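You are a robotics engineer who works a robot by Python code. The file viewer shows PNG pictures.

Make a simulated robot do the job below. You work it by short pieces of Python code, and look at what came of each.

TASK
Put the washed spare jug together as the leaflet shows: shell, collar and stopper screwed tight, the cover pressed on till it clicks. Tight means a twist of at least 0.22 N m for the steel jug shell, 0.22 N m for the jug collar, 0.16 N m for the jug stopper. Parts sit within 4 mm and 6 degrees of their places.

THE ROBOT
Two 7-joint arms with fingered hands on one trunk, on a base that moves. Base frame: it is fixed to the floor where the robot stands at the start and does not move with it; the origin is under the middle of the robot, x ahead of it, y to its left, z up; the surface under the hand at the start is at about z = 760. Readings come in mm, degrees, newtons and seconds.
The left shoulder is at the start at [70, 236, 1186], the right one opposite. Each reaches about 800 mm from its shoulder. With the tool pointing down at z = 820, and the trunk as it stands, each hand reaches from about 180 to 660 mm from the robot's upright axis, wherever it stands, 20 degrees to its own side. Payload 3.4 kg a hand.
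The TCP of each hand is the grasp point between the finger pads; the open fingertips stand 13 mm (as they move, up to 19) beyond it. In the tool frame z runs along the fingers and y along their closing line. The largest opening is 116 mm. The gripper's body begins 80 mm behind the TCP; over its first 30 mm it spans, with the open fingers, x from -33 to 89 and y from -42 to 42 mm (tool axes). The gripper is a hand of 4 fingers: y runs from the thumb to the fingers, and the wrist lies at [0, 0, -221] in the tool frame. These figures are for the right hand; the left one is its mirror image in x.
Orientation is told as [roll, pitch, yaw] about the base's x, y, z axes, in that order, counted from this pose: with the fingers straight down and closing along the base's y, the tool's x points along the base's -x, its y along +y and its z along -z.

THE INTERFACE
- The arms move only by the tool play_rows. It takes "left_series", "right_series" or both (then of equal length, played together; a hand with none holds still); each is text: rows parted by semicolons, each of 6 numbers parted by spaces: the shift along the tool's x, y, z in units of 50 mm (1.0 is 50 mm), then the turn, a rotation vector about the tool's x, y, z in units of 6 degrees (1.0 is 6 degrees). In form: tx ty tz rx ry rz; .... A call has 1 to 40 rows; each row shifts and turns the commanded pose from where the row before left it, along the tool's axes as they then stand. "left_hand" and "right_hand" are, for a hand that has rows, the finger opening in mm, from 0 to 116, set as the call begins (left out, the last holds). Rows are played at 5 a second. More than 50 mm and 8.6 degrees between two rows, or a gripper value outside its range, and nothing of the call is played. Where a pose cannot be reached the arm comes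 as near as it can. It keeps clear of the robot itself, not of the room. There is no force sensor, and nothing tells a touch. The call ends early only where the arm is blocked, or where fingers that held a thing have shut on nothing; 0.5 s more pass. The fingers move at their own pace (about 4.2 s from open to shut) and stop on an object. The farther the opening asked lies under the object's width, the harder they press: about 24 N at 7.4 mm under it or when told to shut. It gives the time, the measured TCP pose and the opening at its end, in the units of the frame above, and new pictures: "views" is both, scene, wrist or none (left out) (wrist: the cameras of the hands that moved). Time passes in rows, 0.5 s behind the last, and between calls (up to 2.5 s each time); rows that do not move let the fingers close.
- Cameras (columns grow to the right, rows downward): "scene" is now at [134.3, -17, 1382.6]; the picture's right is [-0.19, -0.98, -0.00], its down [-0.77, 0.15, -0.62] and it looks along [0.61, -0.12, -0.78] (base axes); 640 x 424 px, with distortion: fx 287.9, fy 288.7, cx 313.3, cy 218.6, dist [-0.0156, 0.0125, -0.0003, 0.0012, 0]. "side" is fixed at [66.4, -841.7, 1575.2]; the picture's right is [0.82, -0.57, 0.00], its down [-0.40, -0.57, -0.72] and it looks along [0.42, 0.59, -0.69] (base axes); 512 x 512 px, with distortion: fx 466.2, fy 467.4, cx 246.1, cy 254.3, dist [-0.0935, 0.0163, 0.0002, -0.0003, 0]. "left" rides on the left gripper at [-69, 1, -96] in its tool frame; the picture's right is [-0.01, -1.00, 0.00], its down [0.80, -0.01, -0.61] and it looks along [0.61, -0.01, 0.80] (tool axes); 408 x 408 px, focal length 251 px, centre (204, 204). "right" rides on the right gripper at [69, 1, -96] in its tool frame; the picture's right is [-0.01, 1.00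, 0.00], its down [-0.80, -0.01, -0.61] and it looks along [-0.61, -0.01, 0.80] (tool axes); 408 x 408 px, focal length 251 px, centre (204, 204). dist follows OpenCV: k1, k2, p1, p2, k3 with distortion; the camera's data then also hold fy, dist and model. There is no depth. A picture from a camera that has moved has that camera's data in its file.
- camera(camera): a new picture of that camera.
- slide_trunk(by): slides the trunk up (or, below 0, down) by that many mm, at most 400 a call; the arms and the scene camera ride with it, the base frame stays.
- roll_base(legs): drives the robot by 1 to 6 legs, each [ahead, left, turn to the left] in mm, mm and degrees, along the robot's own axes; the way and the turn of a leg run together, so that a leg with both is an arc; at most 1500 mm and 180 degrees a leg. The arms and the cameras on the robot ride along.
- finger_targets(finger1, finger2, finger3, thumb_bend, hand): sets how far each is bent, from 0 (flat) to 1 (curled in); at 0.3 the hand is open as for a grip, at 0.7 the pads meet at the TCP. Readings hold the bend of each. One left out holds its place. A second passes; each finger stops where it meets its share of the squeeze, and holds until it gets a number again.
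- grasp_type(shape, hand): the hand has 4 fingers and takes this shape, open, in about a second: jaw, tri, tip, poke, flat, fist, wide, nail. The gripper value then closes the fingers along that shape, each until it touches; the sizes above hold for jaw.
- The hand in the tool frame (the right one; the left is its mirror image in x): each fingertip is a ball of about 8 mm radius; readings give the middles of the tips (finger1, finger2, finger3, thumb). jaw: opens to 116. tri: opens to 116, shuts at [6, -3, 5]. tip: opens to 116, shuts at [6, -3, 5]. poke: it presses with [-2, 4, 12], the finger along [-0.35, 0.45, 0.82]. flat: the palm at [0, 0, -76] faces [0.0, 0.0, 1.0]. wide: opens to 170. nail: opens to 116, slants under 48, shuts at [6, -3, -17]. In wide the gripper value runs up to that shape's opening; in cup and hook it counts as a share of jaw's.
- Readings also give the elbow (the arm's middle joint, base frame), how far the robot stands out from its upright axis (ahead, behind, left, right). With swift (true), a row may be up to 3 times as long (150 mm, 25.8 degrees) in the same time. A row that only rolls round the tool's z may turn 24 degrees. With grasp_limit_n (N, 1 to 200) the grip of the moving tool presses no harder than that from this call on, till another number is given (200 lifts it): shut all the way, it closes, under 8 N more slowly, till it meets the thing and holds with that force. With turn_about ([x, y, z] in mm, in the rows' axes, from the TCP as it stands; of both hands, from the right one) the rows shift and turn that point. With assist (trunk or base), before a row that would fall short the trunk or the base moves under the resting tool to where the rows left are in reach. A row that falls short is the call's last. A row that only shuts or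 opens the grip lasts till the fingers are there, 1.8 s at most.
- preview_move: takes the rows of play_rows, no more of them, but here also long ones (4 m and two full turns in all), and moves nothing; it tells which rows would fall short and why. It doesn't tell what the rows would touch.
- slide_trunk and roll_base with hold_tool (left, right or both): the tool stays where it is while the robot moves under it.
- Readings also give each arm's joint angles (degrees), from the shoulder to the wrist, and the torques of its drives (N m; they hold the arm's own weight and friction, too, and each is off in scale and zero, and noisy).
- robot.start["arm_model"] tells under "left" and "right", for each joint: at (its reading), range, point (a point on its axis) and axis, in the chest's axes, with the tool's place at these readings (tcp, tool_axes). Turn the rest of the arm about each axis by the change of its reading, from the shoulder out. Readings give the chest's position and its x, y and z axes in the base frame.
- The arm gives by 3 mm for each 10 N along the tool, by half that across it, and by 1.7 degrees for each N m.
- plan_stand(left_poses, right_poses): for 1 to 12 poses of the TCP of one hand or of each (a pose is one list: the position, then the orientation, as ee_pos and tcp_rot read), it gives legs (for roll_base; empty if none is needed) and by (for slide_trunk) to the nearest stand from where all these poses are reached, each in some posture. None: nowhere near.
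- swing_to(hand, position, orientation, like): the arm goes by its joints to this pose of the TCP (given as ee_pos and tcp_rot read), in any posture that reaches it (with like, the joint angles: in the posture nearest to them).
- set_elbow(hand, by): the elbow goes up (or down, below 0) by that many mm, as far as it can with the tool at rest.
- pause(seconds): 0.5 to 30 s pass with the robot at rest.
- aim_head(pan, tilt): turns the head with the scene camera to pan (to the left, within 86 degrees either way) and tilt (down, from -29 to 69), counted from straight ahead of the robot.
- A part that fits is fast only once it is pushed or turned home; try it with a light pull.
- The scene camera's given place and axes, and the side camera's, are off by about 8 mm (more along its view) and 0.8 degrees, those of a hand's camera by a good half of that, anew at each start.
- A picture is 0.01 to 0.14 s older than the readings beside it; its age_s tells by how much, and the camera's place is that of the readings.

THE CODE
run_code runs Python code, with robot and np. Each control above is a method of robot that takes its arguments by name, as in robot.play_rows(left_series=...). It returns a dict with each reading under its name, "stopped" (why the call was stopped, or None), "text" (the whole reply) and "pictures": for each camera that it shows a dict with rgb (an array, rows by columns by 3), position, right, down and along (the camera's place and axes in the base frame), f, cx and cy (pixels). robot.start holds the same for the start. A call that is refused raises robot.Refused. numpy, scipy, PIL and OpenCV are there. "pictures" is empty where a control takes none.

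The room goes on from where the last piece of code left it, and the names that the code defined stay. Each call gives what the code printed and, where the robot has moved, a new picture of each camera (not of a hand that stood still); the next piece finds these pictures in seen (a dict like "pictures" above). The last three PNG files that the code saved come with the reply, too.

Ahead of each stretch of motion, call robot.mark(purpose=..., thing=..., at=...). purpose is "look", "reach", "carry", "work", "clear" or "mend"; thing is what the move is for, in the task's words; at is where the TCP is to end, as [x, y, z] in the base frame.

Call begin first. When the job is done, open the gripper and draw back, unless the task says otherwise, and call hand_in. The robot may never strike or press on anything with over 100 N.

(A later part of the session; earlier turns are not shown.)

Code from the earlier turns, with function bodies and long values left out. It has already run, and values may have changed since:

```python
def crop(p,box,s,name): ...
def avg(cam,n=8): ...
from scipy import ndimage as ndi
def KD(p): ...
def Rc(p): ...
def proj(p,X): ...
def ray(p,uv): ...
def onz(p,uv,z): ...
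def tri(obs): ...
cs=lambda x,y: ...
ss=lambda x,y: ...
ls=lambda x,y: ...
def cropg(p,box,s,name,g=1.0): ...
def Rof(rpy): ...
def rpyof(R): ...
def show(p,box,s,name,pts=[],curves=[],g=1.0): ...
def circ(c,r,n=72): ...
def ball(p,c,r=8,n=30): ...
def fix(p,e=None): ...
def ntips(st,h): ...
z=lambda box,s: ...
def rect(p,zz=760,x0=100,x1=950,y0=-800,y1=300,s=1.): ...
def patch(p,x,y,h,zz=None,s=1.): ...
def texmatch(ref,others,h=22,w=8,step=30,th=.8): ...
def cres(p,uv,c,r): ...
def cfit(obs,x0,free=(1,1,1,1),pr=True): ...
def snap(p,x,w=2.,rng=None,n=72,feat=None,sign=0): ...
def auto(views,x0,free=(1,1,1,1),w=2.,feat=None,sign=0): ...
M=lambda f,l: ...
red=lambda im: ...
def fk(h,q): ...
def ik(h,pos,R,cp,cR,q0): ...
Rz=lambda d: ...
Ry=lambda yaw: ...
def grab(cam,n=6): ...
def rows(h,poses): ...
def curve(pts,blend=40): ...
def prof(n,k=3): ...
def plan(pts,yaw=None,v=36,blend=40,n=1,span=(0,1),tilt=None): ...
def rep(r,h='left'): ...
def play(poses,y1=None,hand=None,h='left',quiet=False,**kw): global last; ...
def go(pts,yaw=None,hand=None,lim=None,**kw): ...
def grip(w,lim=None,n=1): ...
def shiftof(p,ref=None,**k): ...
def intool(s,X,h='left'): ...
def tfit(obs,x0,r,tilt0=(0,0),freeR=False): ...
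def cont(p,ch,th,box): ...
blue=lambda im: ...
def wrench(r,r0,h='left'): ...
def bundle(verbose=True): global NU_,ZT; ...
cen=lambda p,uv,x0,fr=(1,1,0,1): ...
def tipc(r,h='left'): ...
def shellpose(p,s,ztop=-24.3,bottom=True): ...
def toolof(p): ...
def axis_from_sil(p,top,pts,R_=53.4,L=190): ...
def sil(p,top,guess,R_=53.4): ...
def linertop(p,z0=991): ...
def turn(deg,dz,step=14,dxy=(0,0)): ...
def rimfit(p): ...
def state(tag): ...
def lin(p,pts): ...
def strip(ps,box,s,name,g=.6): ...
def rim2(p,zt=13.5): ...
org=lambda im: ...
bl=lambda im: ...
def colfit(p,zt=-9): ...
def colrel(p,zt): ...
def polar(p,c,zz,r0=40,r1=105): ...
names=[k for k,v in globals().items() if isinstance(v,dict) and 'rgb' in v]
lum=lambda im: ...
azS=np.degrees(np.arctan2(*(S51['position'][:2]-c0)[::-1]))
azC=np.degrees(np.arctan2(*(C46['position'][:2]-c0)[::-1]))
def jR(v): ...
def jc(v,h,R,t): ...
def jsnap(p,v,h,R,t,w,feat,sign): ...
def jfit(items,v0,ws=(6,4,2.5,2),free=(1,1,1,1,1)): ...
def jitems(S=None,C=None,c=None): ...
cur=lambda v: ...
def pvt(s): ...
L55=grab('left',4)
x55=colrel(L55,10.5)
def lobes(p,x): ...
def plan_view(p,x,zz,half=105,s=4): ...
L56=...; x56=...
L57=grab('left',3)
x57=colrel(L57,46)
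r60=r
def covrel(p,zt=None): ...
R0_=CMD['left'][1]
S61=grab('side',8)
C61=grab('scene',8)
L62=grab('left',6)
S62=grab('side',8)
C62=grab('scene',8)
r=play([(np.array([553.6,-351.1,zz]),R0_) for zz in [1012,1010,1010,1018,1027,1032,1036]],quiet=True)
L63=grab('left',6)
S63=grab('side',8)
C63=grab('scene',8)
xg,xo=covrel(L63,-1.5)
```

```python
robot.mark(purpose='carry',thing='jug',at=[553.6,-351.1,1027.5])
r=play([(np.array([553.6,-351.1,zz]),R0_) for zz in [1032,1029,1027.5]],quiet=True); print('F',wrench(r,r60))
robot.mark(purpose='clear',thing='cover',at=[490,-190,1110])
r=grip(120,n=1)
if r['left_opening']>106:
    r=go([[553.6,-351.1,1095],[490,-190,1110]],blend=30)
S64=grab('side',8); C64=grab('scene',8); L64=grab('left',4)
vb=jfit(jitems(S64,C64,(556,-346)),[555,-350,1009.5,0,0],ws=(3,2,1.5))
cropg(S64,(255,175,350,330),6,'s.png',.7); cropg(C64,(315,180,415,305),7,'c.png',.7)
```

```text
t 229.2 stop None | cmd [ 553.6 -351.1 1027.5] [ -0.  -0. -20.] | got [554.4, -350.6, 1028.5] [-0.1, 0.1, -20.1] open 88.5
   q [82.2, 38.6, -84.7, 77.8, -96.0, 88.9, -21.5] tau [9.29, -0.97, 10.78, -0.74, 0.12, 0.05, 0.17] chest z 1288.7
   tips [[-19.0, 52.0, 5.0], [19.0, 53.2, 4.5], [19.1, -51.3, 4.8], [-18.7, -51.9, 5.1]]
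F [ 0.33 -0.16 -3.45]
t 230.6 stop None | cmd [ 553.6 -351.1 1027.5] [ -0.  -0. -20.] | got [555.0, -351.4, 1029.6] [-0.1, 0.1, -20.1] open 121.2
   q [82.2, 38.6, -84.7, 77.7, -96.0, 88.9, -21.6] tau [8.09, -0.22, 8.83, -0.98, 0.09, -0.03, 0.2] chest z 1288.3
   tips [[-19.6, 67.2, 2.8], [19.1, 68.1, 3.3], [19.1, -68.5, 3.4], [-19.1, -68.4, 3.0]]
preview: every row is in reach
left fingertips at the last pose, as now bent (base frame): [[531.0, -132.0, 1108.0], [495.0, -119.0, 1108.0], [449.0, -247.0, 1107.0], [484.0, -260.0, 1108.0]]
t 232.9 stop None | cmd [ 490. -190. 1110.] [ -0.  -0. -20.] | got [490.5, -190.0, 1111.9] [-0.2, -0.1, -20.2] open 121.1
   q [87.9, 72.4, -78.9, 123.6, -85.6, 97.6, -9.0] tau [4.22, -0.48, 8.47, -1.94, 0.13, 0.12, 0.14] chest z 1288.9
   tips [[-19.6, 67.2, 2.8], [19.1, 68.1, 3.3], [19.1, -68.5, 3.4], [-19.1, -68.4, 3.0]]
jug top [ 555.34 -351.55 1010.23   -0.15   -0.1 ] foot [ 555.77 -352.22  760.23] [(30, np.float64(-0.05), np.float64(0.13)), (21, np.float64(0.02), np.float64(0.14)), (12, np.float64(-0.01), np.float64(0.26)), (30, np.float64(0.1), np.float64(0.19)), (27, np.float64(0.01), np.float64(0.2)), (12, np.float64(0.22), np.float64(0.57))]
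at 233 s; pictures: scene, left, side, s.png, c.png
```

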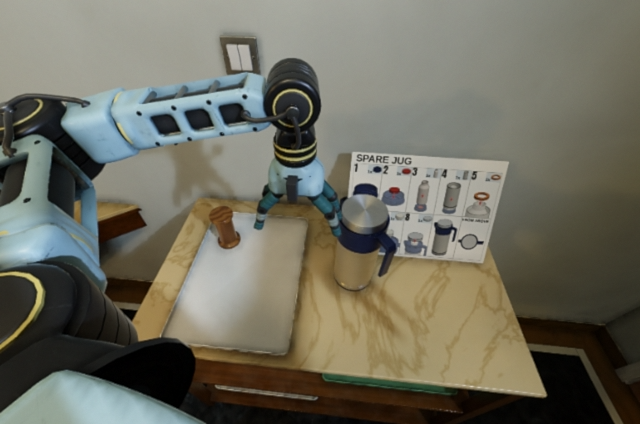

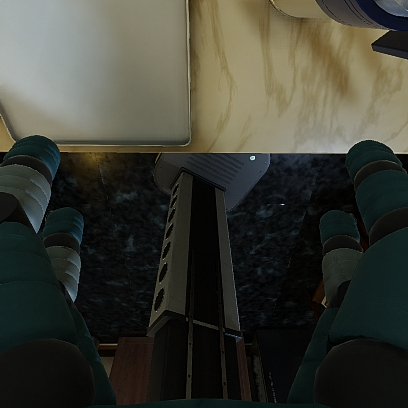

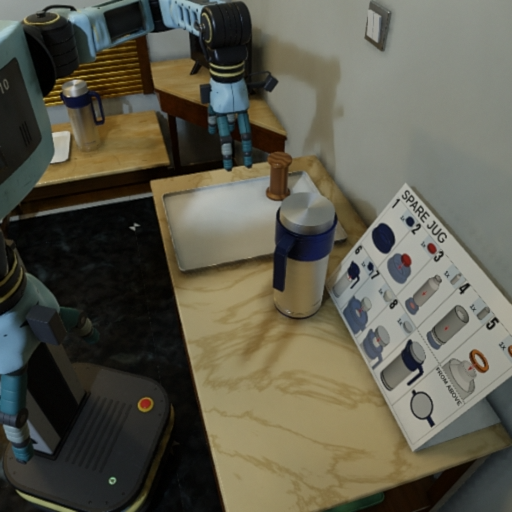

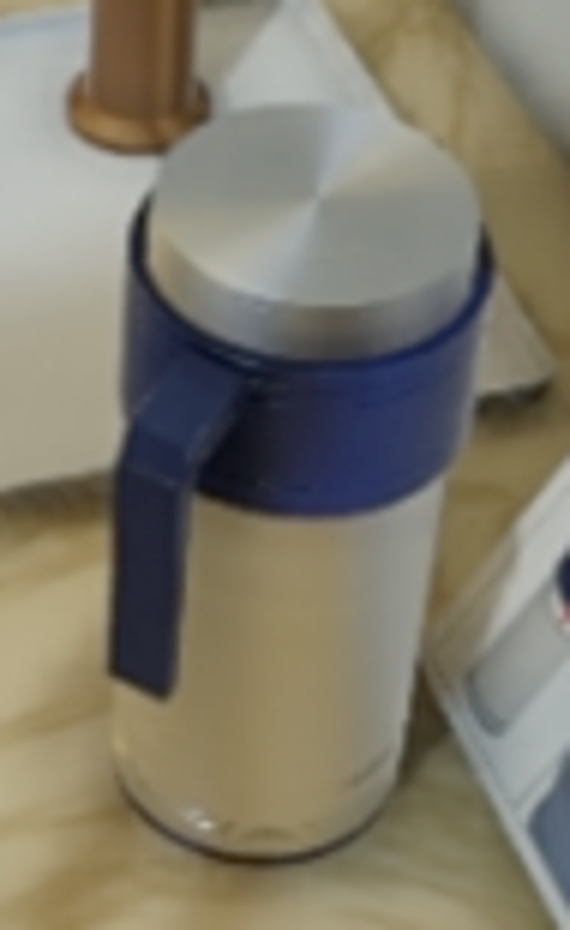

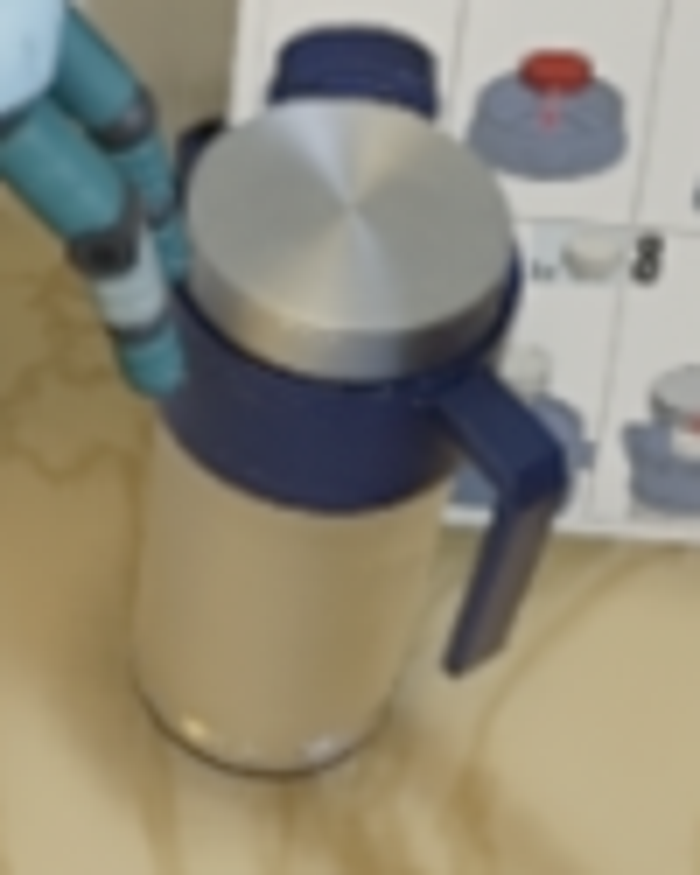

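```python
xt=auto([(S64,[(azS-60,azS+60),(azS+120,azS+240)]),(C64,[(azC-60,azC+60),(azC+130,azC+230)])],[555,-351,1029.5,51.3],(1,1,1,0),2)
print('cover top over collar top',xt[:3]-vb[:3])
first=[k for k in names if globals()[k]['rgb'].shape[0]==512][0]; print(first)
strip([globals()[first],S64],(0,0,512,512),1.6,'s.png',.8)
```

```text
[ 555.68 -351.2  1029.33   51.3 ] rms 0.15 n 84
cover top over collar top [ 0.33  0.35 19.1 ]
v
at 233 s; pictures: s.png
```

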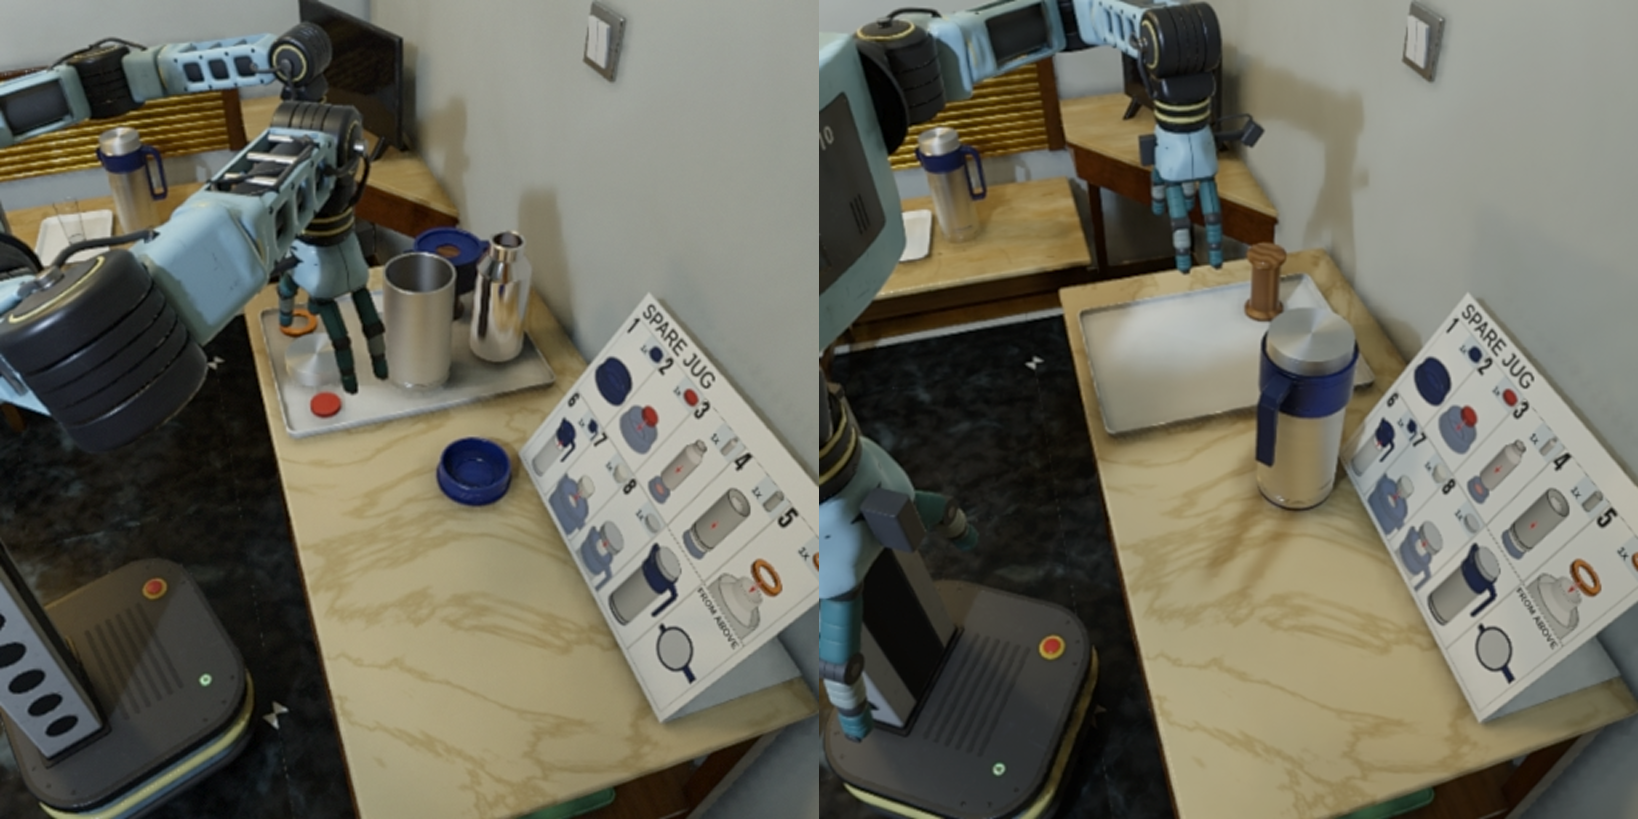

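Request:
hand_in()

```text
Handed in.
```

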